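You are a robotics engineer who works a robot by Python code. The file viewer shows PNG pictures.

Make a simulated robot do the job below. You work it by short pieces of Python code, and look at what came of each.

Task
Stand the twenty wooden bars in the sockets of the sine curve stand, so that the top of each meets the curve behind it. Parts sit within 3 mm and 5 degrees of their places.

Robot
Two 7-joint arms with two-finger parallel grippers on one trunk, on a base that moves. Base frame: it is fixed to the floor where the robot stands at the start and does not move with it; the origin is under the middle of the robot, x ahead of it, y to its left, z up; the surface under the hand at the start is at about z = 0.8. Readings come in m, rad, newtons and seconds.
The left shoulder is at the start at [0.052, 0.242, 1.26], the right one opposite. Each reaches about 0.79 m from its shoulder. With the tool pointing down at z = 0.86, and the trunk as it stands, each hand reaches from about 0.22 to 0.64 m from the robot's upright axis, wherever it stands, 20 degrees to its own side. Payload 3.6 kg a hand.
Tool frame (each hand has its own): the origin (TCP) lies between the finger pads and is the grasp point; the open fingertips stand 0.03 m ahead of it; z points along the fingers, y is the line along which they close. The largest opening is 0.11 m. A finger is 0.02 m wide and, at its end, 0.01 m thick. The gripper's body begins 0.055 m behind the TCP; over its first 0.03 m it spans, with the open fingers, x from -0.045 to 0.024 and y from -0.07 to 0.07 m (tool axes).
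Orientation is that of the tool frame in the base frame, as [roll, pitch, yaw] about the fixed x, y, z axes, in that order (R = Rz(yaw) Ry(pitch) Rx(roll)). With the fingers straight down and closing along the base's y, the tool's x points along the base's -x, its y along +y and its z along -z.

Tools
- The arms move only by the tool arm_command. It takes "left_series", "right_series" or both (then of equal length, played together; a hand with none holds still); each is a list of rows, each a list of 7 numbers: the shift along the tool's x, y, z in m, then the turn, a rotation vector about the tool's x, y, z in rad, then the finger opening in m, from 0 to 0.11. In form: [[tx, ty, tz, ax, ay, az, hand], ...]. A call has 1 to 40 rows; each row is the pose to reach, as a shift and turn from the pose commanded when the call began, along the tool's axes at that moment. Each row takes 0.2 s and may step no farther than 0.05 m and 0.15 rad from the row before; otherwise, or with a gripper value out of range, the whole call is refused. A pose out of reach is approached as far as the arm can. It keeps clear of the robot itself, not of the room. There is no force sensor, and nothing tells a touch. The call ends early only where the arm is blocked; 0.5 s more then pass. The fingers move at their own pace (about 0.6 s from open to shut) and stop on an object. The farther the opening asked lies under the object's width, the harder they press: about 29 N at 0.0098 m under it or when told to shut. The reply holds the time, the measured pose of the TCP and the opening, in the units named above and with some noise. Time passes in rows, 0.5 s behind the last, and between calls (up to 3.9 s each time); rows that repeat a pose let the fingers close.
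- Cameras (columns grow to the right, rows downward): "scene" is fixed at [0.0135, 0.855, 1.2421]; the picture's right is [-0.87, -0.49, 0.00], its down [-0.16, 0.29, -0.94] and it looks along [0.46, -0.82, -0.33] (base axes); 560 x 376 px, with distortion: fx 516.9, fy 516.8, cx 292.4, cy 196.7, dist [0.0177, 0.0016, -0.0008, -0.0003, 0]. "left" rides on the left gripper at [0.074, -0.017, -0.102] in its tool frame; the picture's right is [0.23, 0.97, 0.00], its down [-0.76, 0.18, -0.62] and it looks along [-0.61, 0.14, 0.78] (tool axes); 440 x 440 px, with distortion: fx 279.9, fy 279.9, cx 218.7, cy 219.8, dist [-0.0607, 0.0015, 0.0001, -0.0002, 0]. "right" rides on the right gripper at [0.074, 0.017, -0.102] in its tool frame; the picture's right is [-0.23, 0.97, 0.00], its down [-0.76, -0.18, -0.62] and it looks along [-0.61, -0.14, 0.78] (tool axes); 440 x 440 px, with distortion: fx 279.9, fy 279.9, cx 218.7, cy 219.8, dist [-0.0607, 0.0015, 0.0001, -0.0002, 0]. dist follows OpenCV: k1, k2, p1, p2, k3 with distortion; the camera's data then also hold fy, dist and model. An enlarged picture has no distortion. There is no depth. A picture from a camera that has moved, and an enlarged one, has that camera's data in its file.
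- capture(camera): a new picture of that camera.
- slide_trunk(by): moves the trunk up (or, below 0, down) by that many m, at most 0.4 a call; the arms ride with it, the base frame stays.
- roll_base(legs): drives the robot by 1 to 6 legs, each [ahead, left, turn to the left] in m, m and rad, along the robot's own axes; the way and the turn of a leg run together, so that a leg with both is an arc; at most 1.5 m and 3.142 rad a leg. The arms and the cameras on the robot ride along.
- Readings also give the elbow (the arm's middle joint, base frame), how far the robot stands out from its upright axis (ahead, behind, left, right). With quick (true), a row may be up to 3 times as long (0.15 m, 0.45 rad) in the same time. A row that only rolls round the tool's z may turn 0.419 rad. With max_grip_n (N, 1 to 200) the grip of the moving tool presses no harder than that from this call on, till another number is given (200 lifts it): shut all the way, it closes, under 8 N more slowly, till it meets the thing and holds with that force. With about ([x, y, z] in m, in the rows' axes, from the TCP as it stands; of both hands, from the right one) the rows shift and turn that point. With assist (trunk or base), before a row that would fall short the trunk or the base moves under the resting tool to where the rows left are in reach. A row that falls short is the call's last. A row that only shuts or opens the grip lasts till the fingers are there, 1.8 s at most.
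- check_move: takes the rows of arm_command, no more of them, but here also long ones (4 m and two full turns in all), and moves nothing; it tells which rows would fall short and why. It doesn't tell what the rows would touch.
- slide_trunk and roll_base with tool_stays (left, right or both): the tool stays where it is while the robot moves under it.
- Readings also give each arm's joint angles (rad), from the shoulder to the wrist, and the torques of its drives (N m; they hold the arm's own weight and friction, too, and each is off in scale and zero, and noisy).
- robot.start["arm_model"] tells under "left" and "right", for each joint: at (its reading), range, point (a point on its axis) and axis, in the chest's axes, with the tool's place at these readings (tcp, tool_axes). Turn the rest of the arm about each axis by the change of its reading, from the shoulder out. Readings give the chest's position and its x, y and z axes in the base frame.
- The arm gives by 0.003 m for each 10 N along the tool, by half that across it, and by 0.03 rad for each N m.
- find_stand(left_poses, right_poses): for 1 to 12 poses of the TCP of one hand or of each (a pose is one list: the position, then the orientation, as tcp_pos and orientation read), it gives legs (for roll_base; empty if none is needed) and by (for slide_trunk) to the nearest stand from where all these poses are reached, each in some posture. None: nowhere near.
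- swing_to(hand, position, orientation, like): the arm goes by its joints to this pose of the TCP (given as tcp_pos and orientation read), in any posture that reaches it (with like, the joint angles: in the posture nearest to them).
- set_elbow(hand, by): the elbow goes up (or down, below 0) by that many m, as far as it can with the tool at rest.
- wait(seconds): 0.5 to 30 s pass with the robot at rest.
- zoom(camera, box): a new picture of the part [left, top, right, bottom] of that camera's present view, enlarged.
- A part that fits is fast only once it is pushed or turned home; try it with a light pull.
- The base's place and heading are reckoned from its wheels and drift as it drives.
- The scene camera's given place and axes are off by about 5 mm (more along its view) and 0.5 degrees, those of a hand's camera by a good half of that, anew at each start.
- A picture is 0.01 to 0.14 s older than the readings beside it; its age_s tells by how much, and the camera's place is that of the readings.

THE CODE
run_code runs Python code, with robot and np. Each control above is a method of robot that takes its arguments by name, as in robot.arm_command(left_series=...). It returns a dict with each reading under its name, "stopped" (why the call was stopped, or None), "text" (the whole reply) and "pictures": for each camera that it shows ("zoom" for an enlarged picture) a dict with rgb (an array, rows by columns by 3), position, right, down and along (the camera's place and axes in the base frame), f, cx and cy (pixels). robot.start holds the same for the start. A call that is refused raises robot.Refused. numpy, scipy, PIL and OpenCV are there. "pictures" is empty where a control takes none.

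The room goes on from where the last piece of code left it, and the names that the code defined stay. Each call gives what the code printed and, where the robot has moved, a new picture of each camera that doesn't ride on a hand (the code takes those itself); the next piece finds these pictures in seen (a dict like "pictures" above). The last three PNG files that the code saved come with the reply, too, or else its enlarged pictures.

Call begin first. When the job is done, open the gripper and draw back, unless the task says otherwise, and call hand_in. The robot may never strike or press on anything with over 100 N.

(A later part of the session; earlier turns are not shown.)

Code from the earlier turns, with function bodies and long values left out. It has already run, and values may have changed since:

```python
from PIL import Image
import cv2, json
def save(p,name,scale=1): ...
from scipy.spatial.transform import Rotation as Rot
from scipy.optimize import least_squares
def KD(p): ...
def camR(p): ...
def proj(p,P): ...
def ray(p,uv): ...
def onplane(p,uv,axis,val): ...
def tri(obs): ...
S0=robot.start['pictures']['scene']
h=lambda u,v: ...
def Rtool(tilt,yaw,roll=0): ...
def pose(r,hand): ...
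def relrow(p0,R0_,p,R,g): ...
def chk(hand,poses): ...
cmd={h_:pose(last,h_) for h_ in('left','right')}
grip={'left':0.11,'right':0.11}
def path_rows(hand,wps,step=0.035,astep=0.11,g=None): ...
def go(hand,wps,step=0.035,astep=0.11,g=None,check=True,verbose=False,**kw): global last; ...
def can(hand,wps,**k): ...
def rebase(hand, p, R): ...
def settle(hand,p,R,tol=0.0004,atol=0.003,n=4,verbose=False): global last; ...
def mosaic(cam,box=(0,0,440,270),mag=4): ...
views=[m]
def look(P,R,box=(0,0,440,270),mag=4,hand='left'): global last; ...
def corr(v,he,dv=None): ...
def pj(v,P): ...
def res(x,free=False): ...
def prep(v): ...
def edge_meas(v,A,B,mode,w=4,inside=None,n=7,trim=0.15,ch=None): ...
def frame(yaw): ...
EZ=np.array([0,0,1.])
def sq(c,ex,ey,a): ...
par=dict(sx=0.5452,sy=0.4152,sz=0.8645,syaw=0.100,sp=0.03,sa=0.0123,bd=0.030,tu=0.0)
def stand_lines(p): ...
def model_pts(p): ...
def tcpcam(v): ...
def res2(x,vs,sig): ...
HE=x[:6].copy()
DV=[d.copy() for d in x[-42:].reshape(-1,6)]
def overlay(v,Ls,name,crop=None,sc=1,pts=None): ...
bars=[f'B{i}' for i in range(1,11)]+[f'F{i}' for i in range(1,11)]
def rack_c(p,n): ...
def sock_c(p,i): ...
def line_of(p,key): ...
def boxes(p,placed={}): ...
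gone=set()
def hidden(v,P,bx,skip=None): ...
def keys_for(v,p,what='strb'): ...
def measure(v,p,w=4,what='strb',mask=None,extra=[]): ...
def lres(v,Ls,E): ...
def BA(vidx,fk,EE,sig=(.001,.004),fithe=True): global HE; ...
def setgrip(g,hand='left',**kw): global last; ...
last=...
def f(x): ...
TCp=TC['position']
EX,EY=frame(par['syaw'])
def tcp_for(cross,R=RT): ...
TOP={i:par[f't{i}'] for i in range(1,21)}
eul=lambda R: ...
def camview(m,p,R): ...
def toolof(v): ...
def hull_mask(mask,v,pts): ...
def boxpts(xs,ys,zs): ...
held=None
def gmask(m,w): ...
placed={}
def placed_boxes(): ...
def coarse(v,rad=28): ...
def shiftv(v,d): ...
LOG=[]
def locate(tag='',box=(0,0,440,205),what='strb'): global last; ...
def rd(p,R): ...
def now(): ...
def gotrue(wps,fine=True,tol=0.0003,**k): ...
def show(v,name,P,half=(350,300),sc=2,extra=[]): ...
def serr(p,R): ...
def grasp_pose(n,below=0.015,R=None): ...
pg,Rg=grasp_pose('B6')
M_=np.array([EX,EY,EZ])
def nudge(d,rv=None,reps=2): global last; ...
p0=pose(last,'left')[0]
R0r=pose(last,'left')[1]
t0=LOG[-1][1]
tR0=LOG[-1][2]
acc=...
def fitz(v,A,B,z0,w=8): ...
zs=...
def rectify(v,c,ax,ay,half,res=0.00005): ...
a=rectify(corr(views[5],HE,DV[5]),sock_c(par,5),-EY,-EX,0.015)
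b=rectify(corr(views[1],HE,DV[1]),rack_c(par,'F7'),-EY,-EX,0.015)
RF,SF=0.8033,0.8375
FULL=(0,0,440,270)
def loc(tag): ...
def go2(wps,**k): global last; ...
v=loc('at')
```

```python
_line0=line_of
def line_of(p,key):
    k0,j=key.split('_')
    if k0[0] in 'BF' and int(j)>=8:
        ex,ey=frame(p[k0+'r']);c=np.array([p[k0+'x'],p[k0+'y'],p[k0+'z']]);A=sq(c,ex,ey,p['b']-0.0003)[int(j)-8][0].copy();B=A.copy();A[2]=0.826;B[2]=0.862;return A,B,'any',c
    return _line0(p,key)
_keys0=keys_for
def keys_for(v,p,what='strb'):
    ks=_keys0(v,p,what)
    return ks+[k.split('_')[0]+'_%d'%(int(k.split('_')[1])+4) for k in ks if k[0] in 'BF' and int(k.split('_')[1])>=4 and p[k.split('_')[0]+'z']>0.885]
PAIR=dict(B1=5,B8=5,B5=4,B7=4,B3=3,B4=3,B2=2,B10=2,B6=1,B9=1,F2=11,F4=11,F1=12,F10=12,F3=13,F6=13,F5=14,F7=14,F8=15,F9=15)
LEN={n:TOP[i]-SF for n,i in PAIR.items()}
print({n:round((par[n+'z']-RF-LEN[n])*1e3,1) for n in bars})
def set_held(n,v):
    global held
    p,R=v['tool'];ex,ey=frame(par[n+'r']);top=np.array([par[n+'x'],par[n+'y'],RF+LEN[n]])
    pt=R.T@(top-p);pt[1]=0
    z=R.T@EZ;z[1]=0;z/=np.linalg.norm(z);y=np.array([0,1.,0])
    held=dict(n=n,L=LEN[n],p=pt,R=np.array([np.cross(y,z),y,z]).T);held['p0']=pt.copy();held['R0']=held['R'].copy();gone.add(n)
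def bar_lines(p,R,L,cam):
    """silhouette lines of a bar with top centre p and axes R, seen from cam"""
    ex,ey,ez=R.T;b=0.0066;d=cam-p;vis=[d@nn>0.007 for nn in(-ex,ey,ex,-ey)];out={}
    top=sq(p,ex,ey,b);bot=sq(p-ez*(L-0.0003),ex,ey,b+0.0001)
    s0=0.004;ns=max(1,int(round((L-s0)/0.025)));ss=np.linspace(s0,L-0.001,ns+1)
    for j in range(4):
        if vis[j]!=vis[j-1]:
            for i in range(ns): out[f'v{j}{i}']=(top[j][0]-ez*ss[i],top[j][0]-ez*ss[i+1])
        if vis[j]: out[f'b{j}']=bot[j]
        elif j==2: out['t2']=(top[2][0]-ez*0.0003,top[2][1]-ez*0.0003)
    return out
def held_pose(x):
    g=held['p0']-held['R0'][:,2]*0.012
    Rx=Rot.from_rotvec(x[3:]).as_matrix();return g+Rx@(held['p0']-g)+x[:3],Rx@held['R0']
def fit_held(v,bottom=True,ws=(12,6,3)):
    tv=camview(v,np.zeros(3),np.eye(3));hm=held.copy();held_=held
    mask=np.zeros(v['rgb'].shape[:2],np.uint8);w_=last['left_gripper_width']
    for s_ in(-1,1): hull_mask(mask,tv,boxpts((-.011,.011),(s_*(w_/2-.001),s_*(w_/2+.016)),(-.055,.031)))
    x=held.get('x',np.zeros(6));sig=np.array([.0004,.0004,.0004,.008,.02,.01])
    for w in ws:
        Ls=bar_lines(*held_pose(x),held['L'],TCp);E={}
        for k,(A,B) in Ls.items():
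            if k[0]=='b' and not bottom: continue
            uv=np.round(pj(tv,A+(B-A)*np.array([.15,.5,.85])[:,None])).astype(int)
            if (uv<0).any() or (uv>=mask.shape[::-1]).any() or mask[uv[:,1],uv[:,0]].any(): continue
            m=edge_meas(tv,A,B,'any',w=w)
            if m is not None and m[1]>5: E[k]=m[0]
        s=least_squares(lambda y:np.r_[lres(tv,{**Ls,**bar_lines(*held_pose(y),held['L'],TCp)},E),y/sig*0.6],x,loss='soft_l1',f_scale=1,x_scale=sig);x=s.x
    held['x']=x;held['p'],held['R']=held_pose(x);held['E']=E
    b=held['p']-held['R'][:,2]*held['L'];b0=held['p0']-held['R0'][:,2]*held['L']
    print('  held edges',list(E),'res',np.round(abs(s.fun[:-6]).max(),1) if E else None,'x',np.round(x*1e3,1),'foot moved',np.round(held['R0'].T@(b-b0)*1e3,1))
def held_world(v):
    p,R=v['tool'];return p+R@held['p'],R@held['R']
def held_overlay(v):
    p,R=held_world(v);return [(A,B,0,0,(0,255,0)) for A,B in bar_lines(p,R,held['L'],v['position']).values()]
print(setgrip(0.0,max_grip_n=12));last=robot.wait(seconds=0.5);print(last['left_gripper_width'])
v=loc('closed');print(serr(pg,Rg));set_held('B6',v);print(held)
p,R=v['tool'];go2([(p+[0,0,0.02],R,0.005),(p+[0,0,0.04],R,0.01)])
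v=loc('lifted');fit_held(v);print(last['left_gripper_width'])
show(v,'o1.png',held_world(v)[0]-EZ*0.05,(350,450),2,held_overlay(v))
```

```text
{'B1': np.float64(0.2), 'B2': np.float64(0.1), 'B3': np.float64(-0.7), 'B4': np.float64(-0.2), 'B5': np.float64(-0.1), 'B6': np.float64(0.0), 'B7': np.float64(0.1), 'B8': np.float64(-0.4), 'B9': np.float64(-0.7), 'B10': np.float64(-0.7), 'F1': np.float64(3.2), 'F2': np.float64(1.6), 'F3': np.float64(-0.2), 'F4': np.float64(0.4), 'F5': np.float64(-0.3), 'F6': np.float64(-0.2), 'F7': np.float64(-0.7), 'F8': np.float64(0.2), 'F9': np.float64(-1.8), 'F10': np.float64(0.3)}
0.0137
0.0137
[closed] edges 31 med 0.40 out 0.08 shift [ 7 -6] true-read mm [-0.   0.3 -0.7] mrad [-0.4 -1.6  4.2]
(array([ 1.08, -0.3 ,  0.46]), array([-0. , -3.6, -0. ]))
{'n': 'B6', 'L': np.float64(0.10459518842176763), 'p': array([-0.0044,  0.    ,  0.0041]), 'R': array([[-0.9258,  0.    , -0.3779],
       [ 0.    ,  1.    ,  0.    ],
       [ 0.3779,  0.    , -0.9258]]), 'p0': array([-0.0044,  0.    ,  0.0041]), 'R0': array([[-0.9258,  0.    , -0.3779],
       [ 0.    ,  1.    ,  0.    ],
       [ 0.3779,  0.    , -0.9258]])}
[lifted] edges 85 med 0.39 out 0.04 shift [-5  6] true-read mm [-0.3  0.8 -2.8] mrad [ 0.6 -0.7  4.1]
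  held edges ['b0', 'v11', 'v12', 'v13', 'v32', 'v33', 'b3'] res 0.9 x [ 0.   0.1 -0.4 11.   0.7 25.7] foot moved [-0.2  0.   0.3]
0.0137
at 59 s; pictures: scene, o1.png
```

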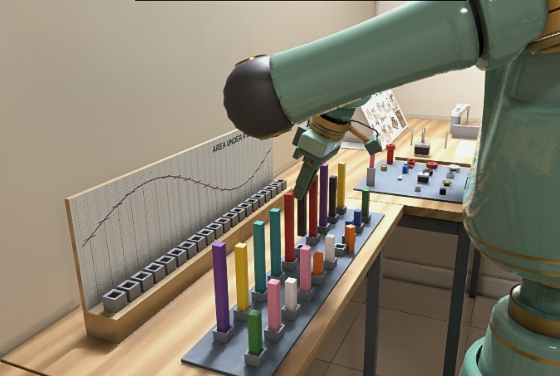

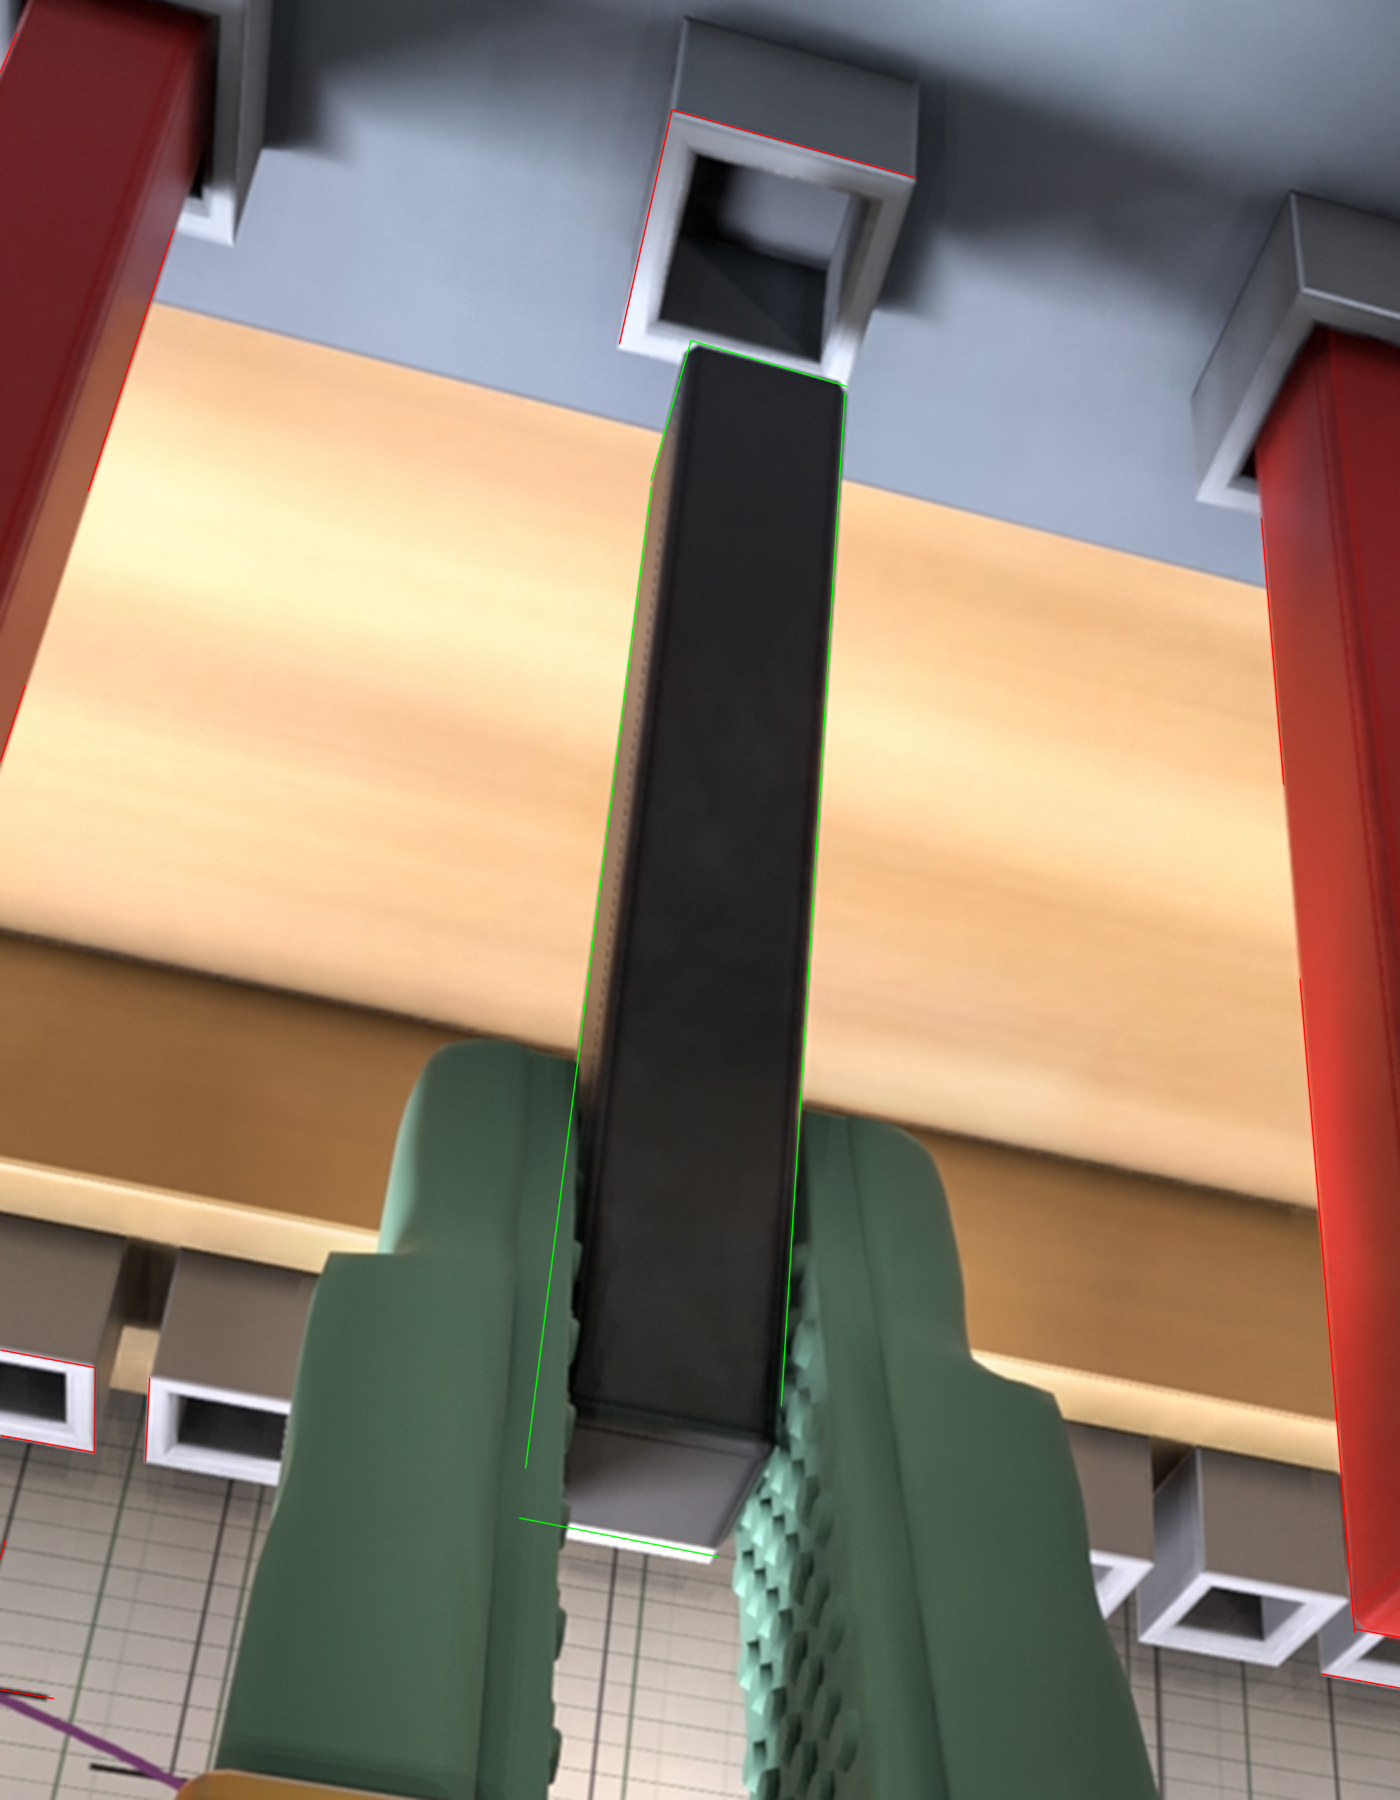

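```python
def held_pose(x):
    g=held['p0']-held['R0'][:,2]*0.012
    Rx=Rot.from_rotvec(held['R0']@np.array([x[3],x[4],0])).as_matrix();return g+Rx@(held['p0']-g)+x[:3],Rx@held['R0']
def bar_lines(p,R,L,cam,db=0):
    ex,ey,ez=R.T;b=0.0066+db;d=cam-p;vis=[d@nn>0.007 for nn in(-ex,ey,ex,-ey)];out={}
    top=sq(p,ex,ey,b);bot=sq(p-ez*(L-0.0003),ex,ey,0.0067)
    s0=0.004;ns=max(2,int(round((L-s0)/0.02)));ss=np.linspace(s0,L-0.001,ns+1)
    for j in range(4):
        if vis[j]!=vis[j-1]:
            for i in range(ns): out[f'v{j}{i}']=(top[j][0]-ez*ss[i],top[j][0]-ez*ss[i+1])
        if vis[j]: out[f'b{j}']=bot[j]
    return out
def fit_held(v,bottom=True,ws=(12,6,3)):
    tv=camview(v,np.zeros(3),np.eye(3))
    mask=np.zeros(v['rgb'].shape[:2],np.uint8);w_=last['left_gripper_width']
    for s_ in(-1,1): hull_mask(mask,tv,boxpts((-.011,.011),(s_*(w_/2-.001),s_*(w_/2+.016)),(-.055,.031)))
    x=held.get('x',np.zeros(6));sig=np.array([.0003,.0004,.0003,.008,.02,.0003])
    for w in ws:
        Ls=bar_lines(*held_pose(x),held['L'],TCp,x[5]);E={}
        for k,(A,B) in Ls.items():
            if k[0]=='b' and not bottom: continue
            uv=np.round(pj(tv,A+(B-A)*np.array([.15,.5,.85])[:,None])).astype(int)
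            if (uv<0).any() or (uv>=mask.shape[::-1]).any() or mask[uv[:,1],uv[:,0]].any(): continue
            m=edge_meas(tv,A,B,'any',w=w)
            if m is not None and m[1]>5: E[k]=m[0]
        s=least_squares(lambda y:np.r_[lres(tv,{**Ls,**bar_lines(*held_pose(y),held['L'],TCp,y[5])},E),y/sig*0.6],x,loss='soft_l1',f_scale=1,x_scale=sig);x=s.x
    held['x']=x;held['p'],held['R']=held_pose(x);held['E']=E
    b=held['p']-held['R'][:,2]*held['L'];b0=held['p0']-held['R0'][:,2]*held['L'];held['moved']=held['R0'].T@(b-b0)
    print('  held',','.join(E),'res',np.round(abs(s.fun[:-6]).max(),1) if E else None,'x',np.round(x*1e3,1),'foot moved',np.round(held['moved']*1e3,1))
del held['x'];fit_held(v)
MS=np.array([EX,EY,EZ]).T
def tool_for_foot(F,R=None):
    R=MS@held['R'].T if R is None else R
    return np.array(F)-R@(held['p']-held['R'][:,2]*held['L']),R
def foot_err(v,i):
    p,R=held_world(v);F=p-R[:,2]*held['L'];return MS.T@(F-sock_c(par,i)),MS.T@Rot.from_matrix(R@MS.T).as_rotvec()
def carry(i,zf=0.885,xs=-0.06):
    p,R=cmd['left'];F=p+R@(held['p']-held['R'][:,2]*held['L']);c=sock_c(par,i)
    F1=F.copy();F1[2]=zf;F2=F1+EX*((c-F1)@EX+xs);F3=c+EX*xs;F3[2]=zf;F4=c.copy();F4[2]=zf;F5=c+EZ*0.014
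    go2([tool_for_foot(F1)+(0.02,),tool_for_foot(F2)+(0.025,),tool_for_foot(F3)+(0.03,),tool_for_foot(F3+EX*0.002),tool_for_foot(F4)+(0.015,),tool_for_foot(F4-EZ*0.002),tool_for_foot(F5)+(0.005,)])
def step_to(i,hgt,step=0.004,atol=0.006):
    p,R=cmd['left'];Rw=MS@held['R'].T
    if np.linalg.norm(Rot.from_matrix(Rw@R.T).as_rotvec())<atol: Rw=R
    go2([tool_for_foot(sock_c(par,i)+EZ*hgt,Rw)+(step,)])
def see(i,tag,bottom=True):
    v=loc(tag);fit_held(v,bottom,ws=(6,3));e,r=foot_err(v,i);print('  FOOT mm',np.round(e*1e3,2),'tilt mrad',np.round(r*1e3,1));return v,e,r
carry(1)
v,e,r=see(1,'h14')
step_to(1,0.008);v,e,r=see(1,'h8')
step_to(1,0.003);v,e,r=see(1,'h3')
show(v,'o1.png',sock_c(par,1),(300,250),3,held_overlay(v))
uv=proj(S0,sock_c(par,1))[0];z=robot.zoom(camera='scene',box=[float(uv[0]-45),float(uv[1]-35),float(uv[0]+45),float(uv[1]+25)])['pictures']['zoom'];save(z,'o2.png',2)
```

```text
held b0,v12,v13,v14,v32,v33,v34,b3 res 0.5 x [-0.   0.  -0.   0.4  0.5  0.2] foot moved [-0.   0.1  0.1]
[h14] edges 30 med 0.29 out 0.10 shift [-4  5] true-read mm [-2.2  1.3 -1.9] mrad [ 2.1 -0.6  4.1]
  held b0,v12,v13,v14,v32,v33,v34,b3 res 1.7 x [ 0.  -0.5  0.1  1.7  2.2  0.4] foot moved [-0.2 -0.4 -0.1]
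  FOOT mm [-1.4  -0.06 13.33] tilt mrad [ 3.1  2.9 -0.6]
[h8] edges 30 med 0.29 out 0.13 shift [ 3 -5] true-read mm [-1.9  0.8 -1. ] mrad [ 2.  -0.4  3.7]
  held b0,v12,v13,v14,v32,v33,v34 res 2.4 x [ 0.1 -0.6  0.   2.7  1.9  0.3] foot moved [-0.2 -0.3 -0.1]
  FOOT mm [ 0.46 -0.48  7.54] tilt mrad [ 4.1  2.8 -1. ]
[h3] edges 28 med 0.36 out 0.14 shift [-7 -7] true-read mm [-2.2  2.   0. ] mrad [ 1.7 -1.3  2.8]
  held b0,v12,v13,v14,v32,v33,v34,b3 res 2.3 x [ 0.1 -0.9  0.1  6.5  0.9  0.4] foot moved [-0.2 -0.3 -0.1]
  FOOT mm [ 0.05 -0.21  3.51] tilt mrad [ 7.4  1.  -1.9]
at 66 s; pictures: scene, o1.png, o2.png
```

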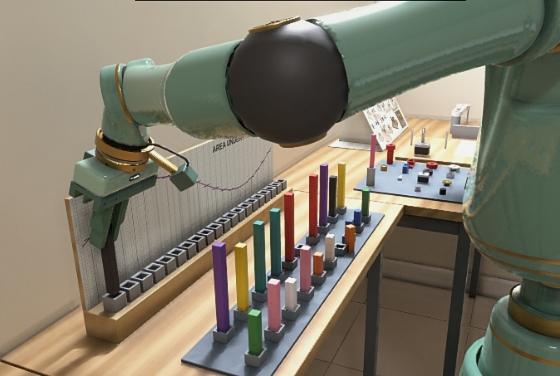

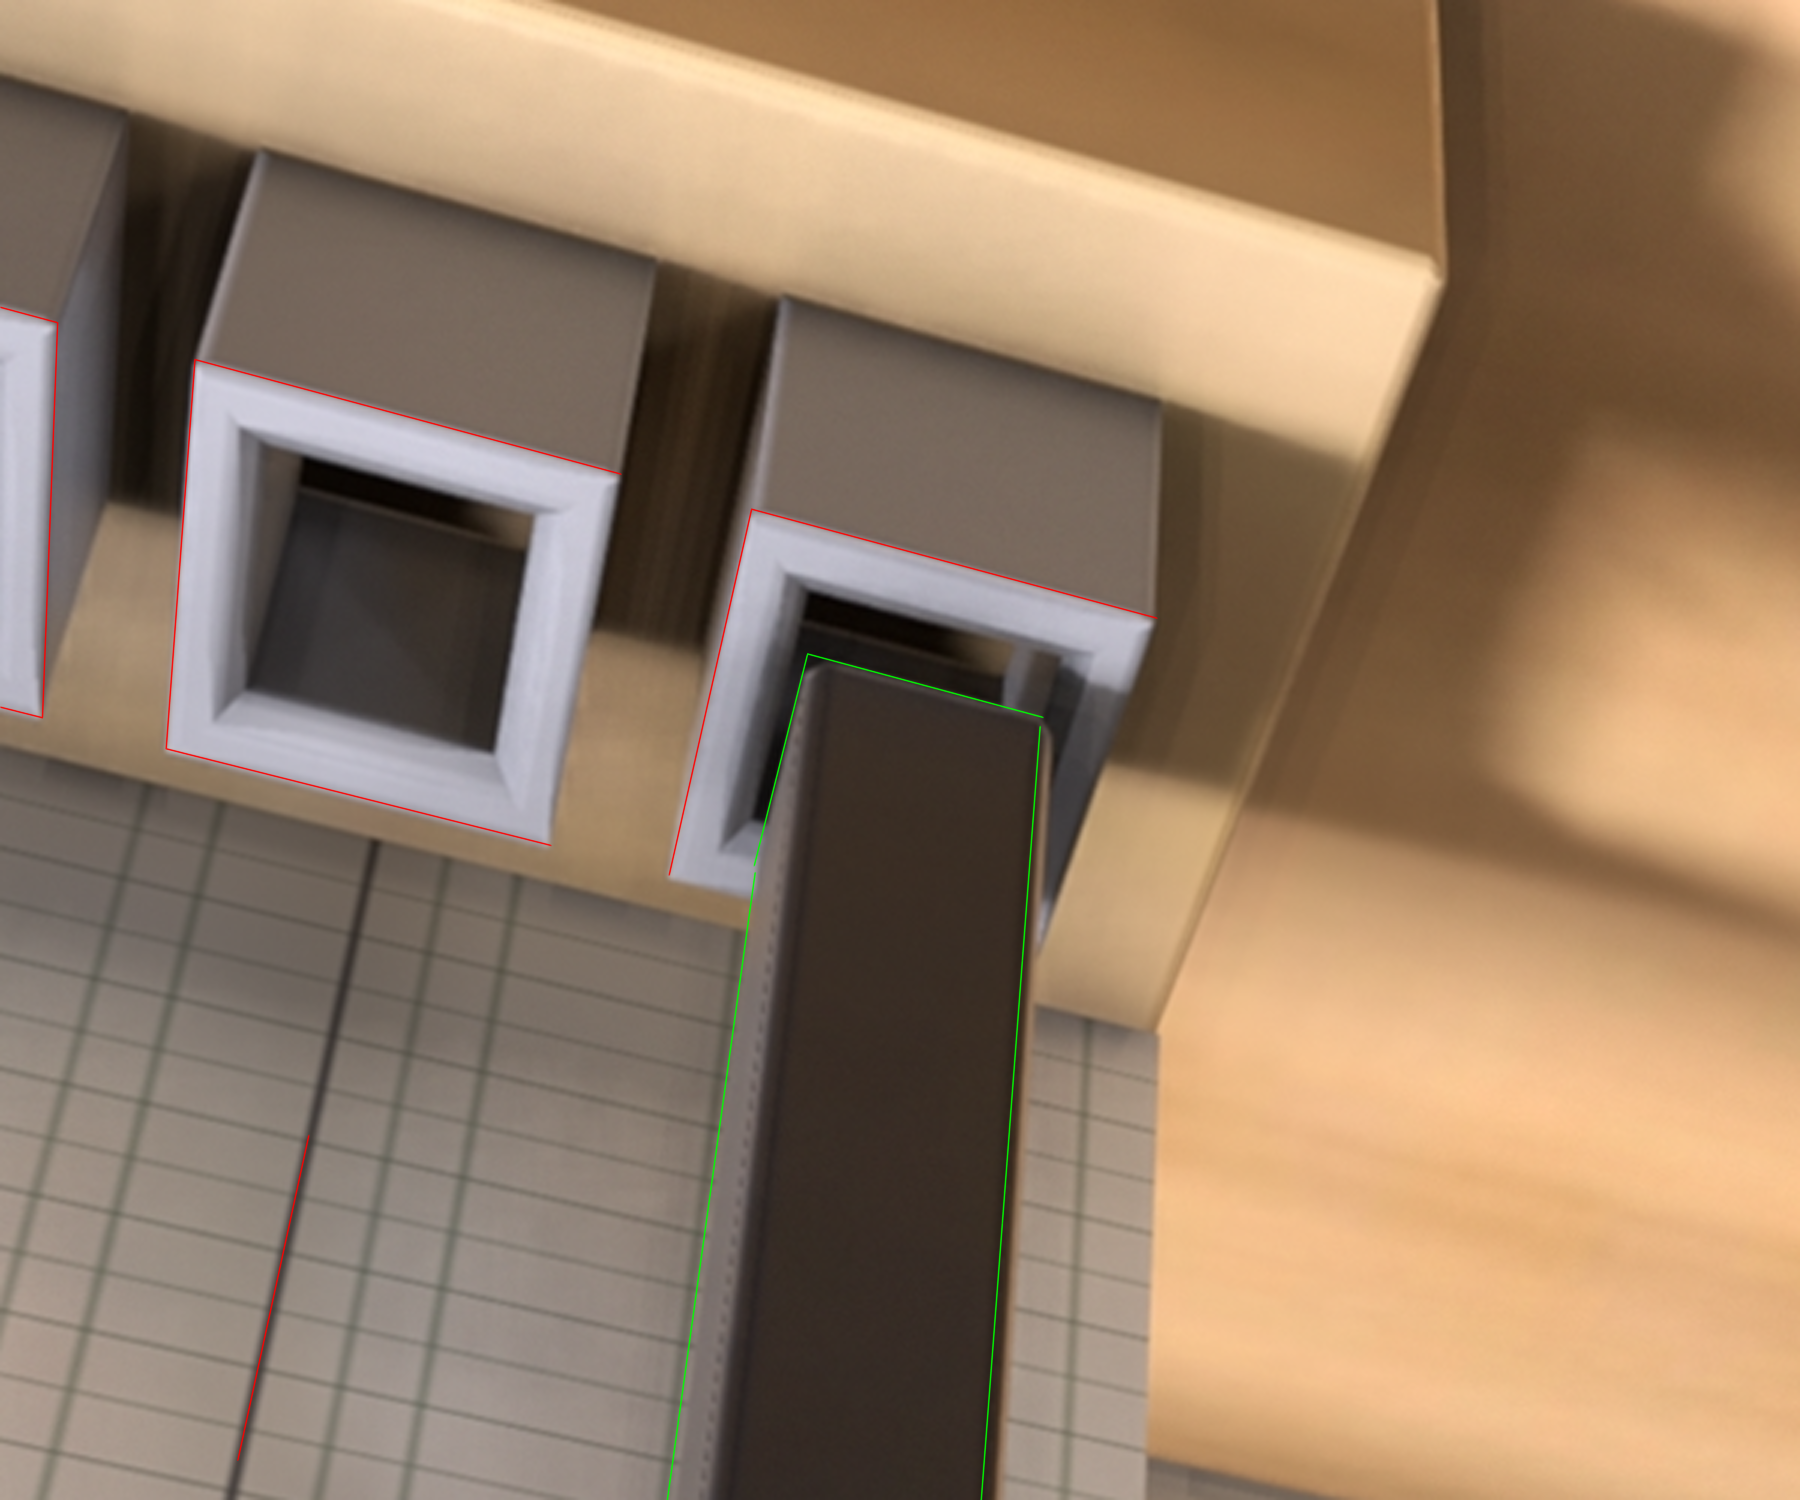

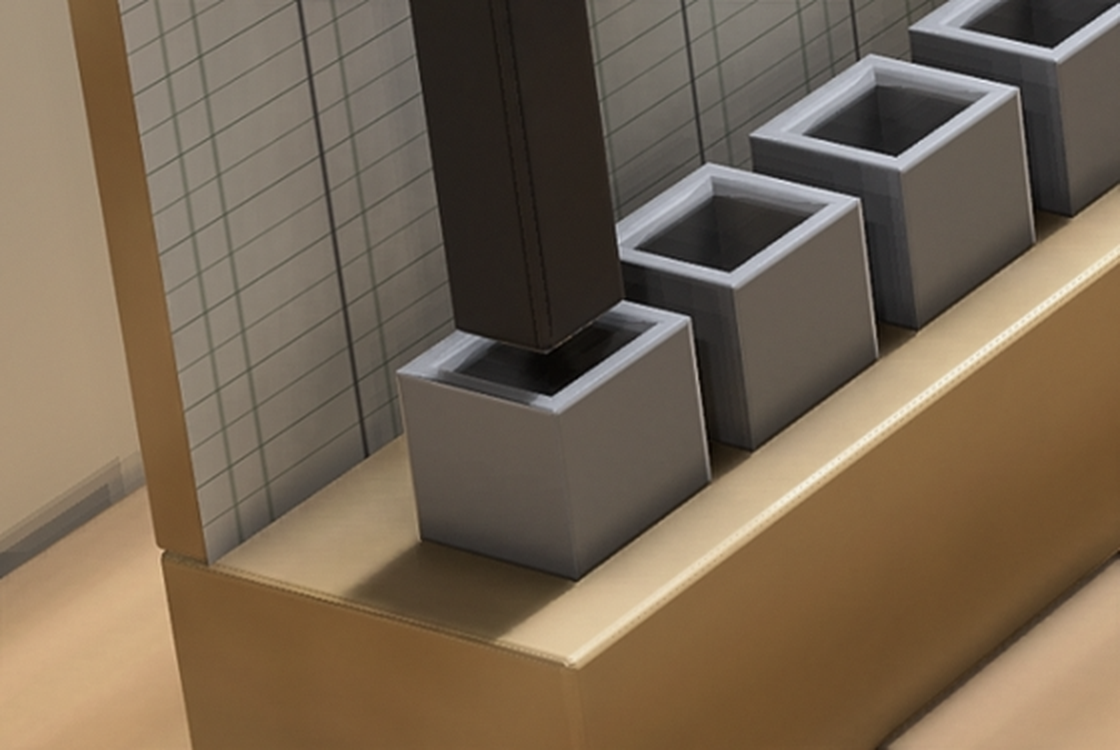

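```python
held['x']=np.zeros(6);held['p'],held['R']=held_pose(held['x'])
def see(i,tag,bottom=True):
    v=loc(tag);keep={k:held[k].copy() for k in('x','p','R')};fit_held(v,bottom,ws=(8,4))
    d=held['R0'].T@((held['p']-held['R'][:,2]*held['L'])-(keep['p']-keep['R'][:,2]*held['L']))
    held.update(keep);held['slip']=d
    e,r=foot_err(v,i);print('  FOOT mm',np.round(e*1e3,2),'tilt mrad',np.round(r*1e3,1),'slip',np.round(d*1e3,1));return v,e,r
step_to(1,-0.006,0.002);v,e,r=see(1,'in6',False)
show(v,'o1.png',sock_c(par,1)+EZ*0.04,(300,450),2,held_overlay(v))
```

```text
[in6] edges 24 med 0.23 out 0.08 shift [1 1] true-read mm [-1.2  1.4 -0.4] mrad [1.3 9.7 5.2]
  held v12,v13 res 0.1 x [-0.  -0.   0.  -2.2 -3.3 -0. ] foot moved [ 0.3 -0.2  0. ]
  FOOT mm [-0.29  0.52 -5.83] tilt mrad [ 1.8  9.1 -0.5] slip [ 0.3 -0.2  0. ]
at 68 s; pictures: scene, o1.png
```

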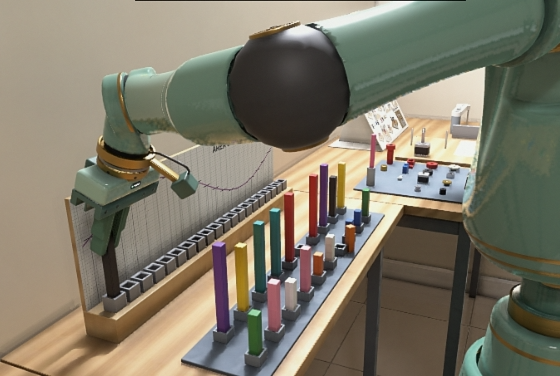

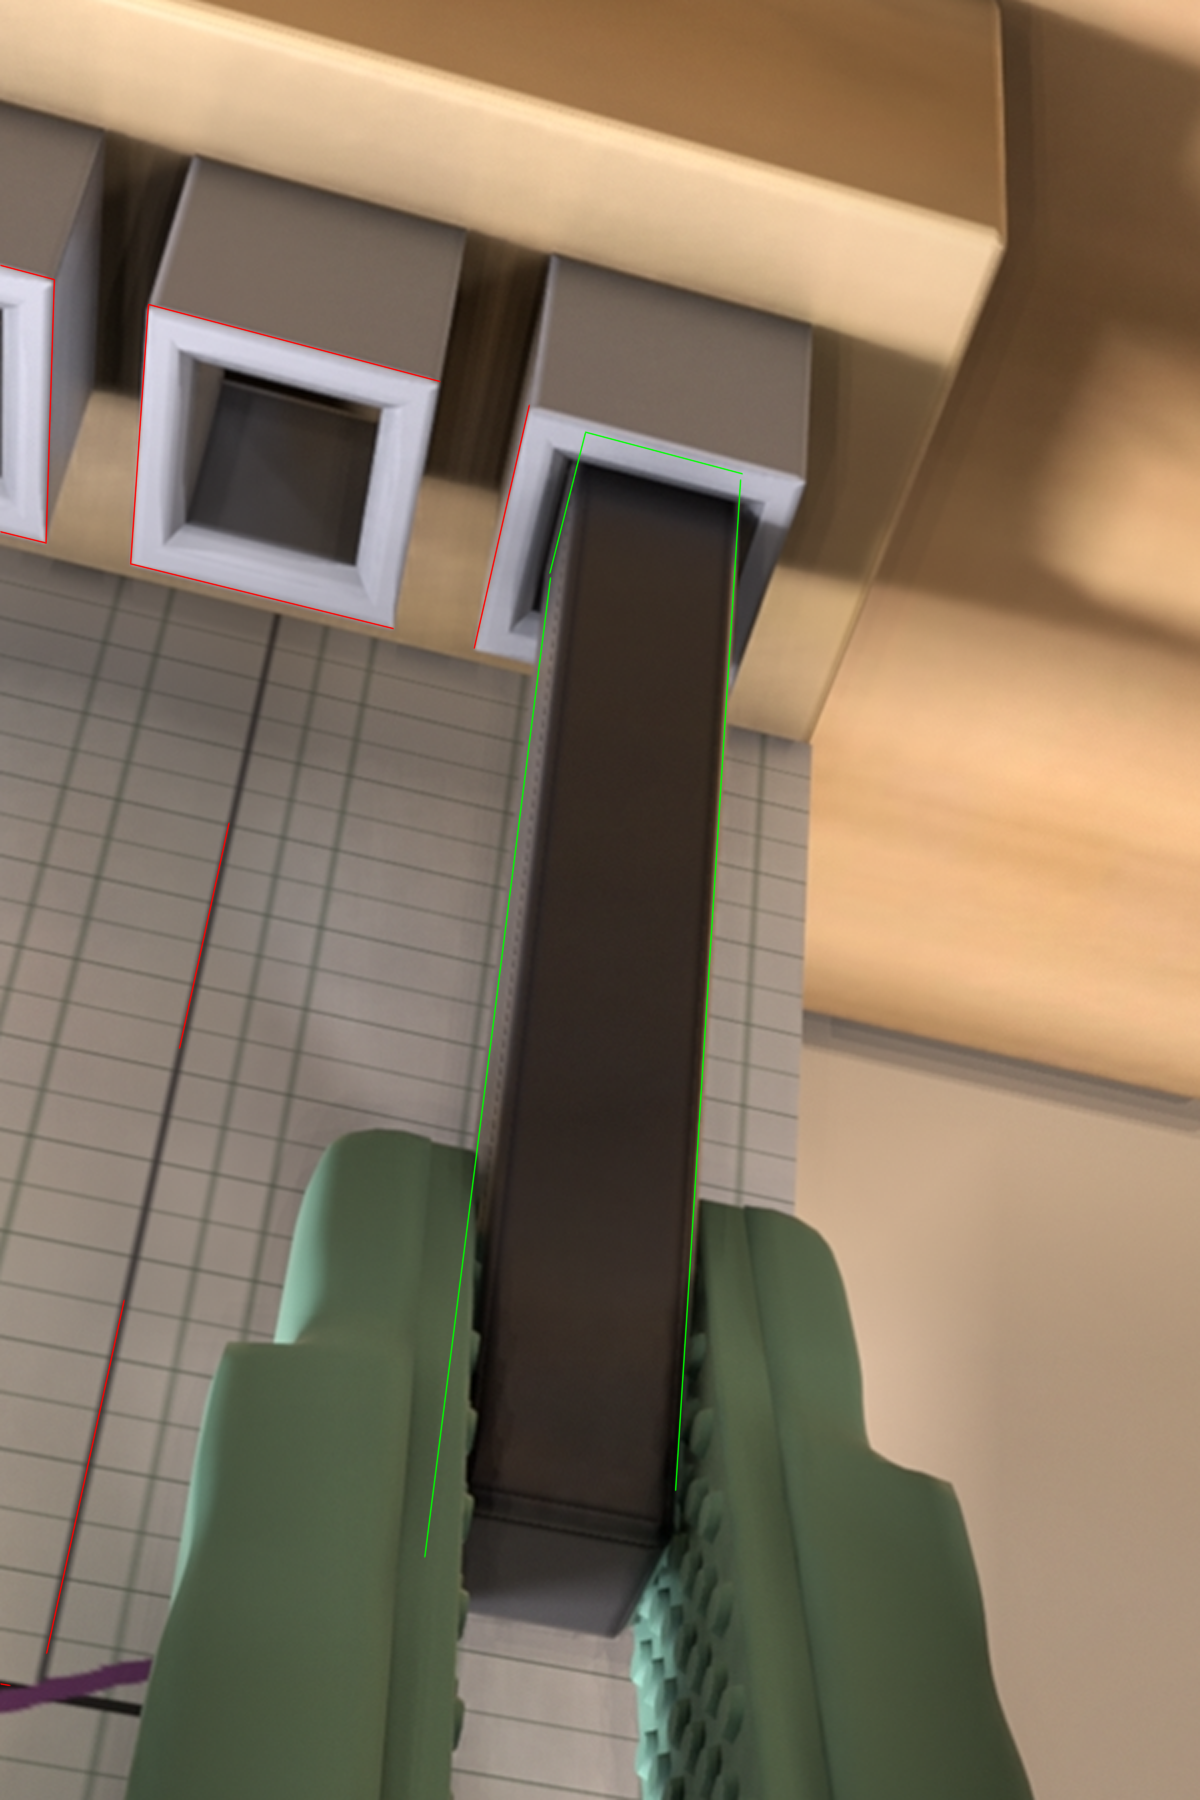

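```python
def release(i,opening=0.02):
    global held,last
    n=held['n'];setgrip(opening);last=robot.wait(seconds=0.5);held=None;placed[i]=n
    p,R=cmd['left'];go2([(p-R[:,2]*0.01-EX*0.003,R,0.005),(p-R[:,2]*0.045-EX*0.015,R,0.012)])
step_to(1,-0.021,0.003,atol=0.02);v,e,r=see(1,'in21',False)
release(1)
v=loc('after')
def placed_lines(i,v):
    c=sock_c(par,i);c[2]=TOP[i];return [(A,B,0,0,(0,255,0)) for A,B in sq(c,EX,EY,0.0067)+[(a[0],np.r_[a[0][:2],par['sz']]) for a in sq(c,EX,EY,0.0067)[:2]]]
show(v,'o1.png',sock_c(par,1)+EZ*0.04,(350,450),2,placed_lines(1,v))
```

```text
[in21] edges 21 med 0.27 out 0.12 shift [-4  8] true-read mm [-1.3  1.8 -2.9] mrad [-4.   7.6  0.8]
  held v12,v32 res 0.1 x [-0.  -0.2  0.  -2.8 -2.4  0.1] foot moved [ 0.2 -0.4  0. ]
  FOOT mm [  0.73  -0.28 -21.91] tilt mrad [-2.6 13.6 -3.4] slip [ 0.2 -0.4  0. ]
[after] edges 33 med 0.42 out 0.08 shift [  1 -18] true-read mm [-0.6  1.5  0.1] mrad [0.8 2.8 1.8]
at 74 s; pictures: scene, o1.png
```

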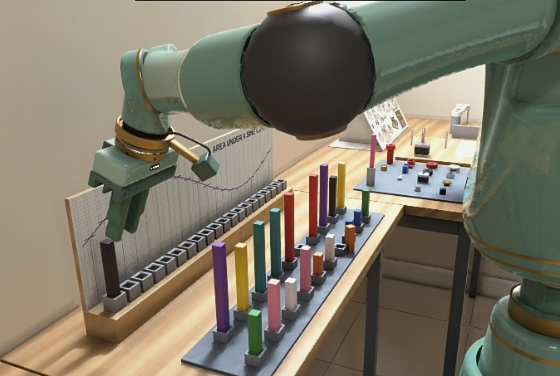

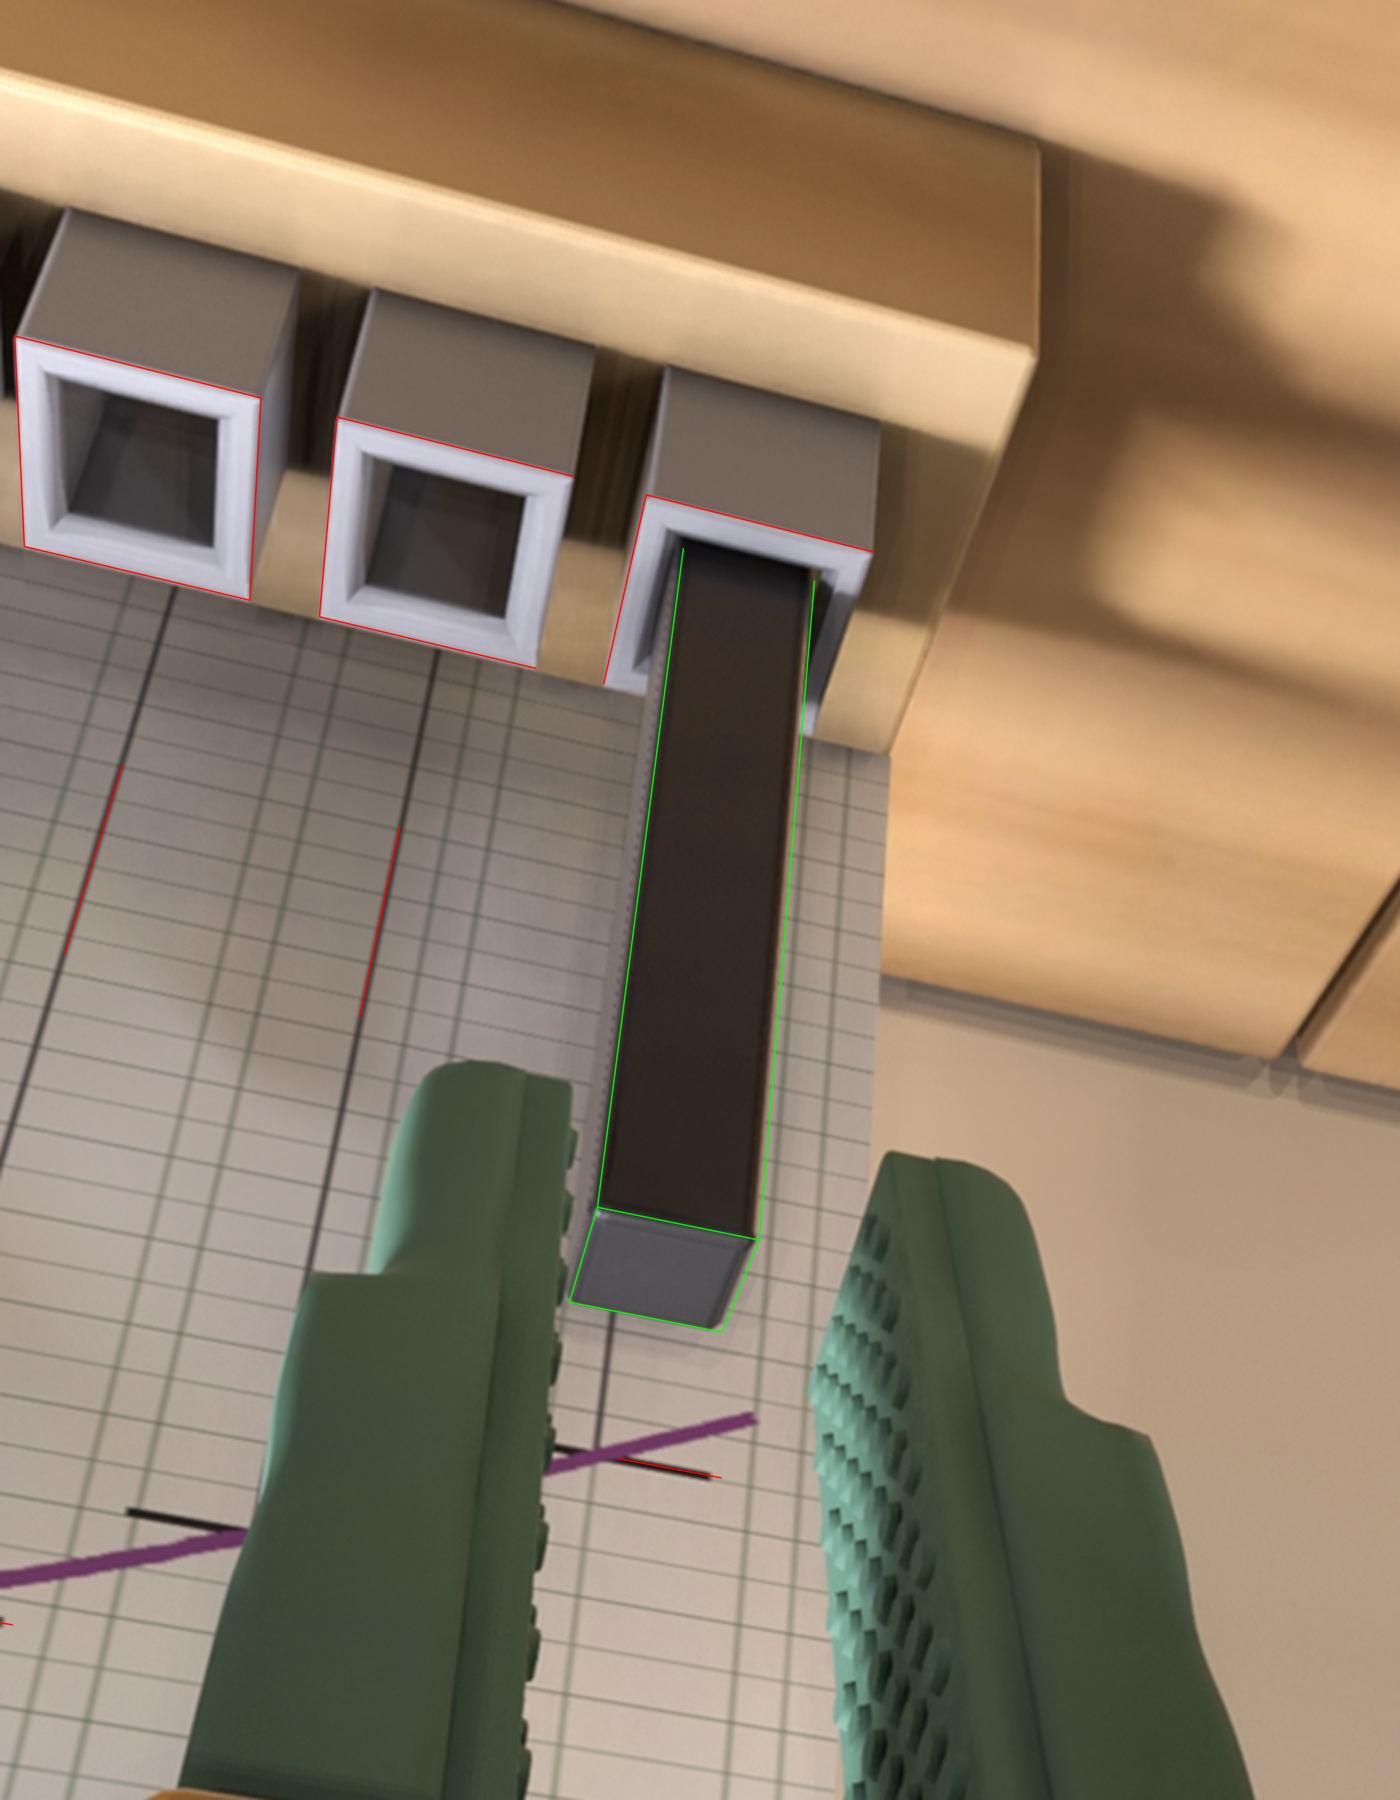

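```python
SV=[corr(views[k],HE,DV[k]) for k in range(7)]
o1=sock_c(par,1)
def sf(P): return (np.atleast_2d(P)-o1)@MS
def onX(v,uv,X):
    d=ray(v,uv);t=(X-(v['position']-o1)@EX)/(d@EX);return v['position']+d*t[:,None]
a=sf(onplane(SV[5],[(1408,446)],2,SF))[0];print('base top',a)
b=sf(onX(SV[5],[(1404,352)],a[0]))[0];print('base bottom',b)
c=sf(onX(SV[5],[(1000,997)],0.0305))[0];print('board top',c)
d=sf(onplane(SV[1],[(1100,642)],2,RF))[0];print('plate back',d, sf(onplane(SV[0],[(1337,570),(1503,185)],2,RF)),sf(onplane(SV[2],[(563,522),(568,112)],2,RF)))
LONG={'La':[a[0],a[2],-0.57,0.0],'Lb':[b[0],b[2],-0.57,0.0],'Lc':[c[0],c[2],-0.57,0.0],'Ld':[d[0],d[2],-0.6,0.0]}
_line1=line_of
def line_of(p,key):
    k0,j=key.split('_')
    if k0[0]=='L':
        X,Z,y0,y1=LONG[k0];j=int(j);ys=np.linspace(y0,y1,20);return o1+MS@[X,ys[j],Z],o1+MS@[X,ys[j+1],Z],'any',o1+MS@[X+0.01,ys[j],Z+0.01]
    if k0[0]=='s' and j=='4':
        A,B,_,c=_line1(p,k0+'_0');A=A.copy();B=B.copy();A[2]=B[2]=SF+0.00005;return A,B,'any',c
    return _line1(p,key)
_keys1=keys_for
def keys_for(v,p,what='strb'):
    ks=_keys1(v,p,what)
    if 's' in what: ks+=[f's{i}_4' for i in range(1,21)]
    if 'L' in what or 't' in what: ks+=[f'{k}_{j}' for k in LONG for j in range(19)]
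    return ks
gone.discard('B6')
for w in(7,3):
    EL=[measure(v_,par,w,'L') for v_ in SV]
    for k in LONG:
        x0=np.array(LONG[k][:2])
        def f(x):
            LONG[k][:2]=x;o=[lres(v_,{q:line_of(par,q) for q in E if q[:2]==k},{q:E[q] for q in E if q[:2]==k}) for v_,E in zip(SV,EL)];return np.r_[np.concatenate(o),(x-x0)/0.002]
        s=least_squares(f,x0,loss='cauchy',f_scale=0.7,x_scale=0.001);f(s.x);print(k,s.x,len(s.fun),np.median(abs(s.fun)).round(2),np.mean(abs(s.fun)>1.5).round(2))
gone.add('B6')
E=measure(v,par,4,extra=placed_boxes());print(len(E));overlay(v,[line_of(par,k) for k in E],'o.png')
print({k:np.round(lres(v,{k:line_of(par,k)},{k:E[k]}).mean(),1) for k in E if k[0]=='L' or k.endswith('_4')})
```

```text
base top [-0.022   0.024  -0.0218]
base bottom [-0.022   0.0248 -0.0607]
board top [ 0.0305 -0.0685  0.1474]
plate back [-0.1285 -0.217  -0.056 ] [[-0.1272  0.0256 -0.056 ]
 [-0.2491  0.0247 -0.056 ]] [[-0.1264 -0.5936 -0.056 ]
 [-0.2487 -0.5933 -0.056 ]]
La [-0.0207 -0.0247] 178 0.27 0.01
Lb [-0.0193 -0.0663] 180 0.25 0.04
Lc [0.0279 0.149 ] 50 0.29 0.0
Ld [-0.1285 -0.056 ] 2 0.0 0.0
La [-0.0207 -0.0248] 176 0.27 0.0
Lb [-0.0193 -0.0664] 178 0.25 0.04
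Lc [0.0278 0.149 ] 50 0.26 0.0
Ld [-0.1285 -0.056 ] 2 0.0 0.0
50
{'s1_4': np.float64(1.3), 's2_4': np.float64(1.0), 's3_4': np.float64(0.6), 's4_4': np.float64(0.2), 's5_4': np.float64(-0.0), 's6_4': np.float64(-0.4), 'La_13': np.float64(-2.9), 'La_14': np.float64(-2.5), 'La_15': np.float64(-2.1), 'La_16': np.float64(-1.7), 'La_17': np.float64(-1.3), 'La_18': np.float64(-0.9), 'Lb_14': np.float64(-3.7), 'Lb_15': np.float64(-3.4), 'Lb_16': np.float64(-3.0), 'Lb_17': np.float64(-2.5), 'Lb_18': np.float64(-2.1)}
at 74 s; pictures: o.png
```

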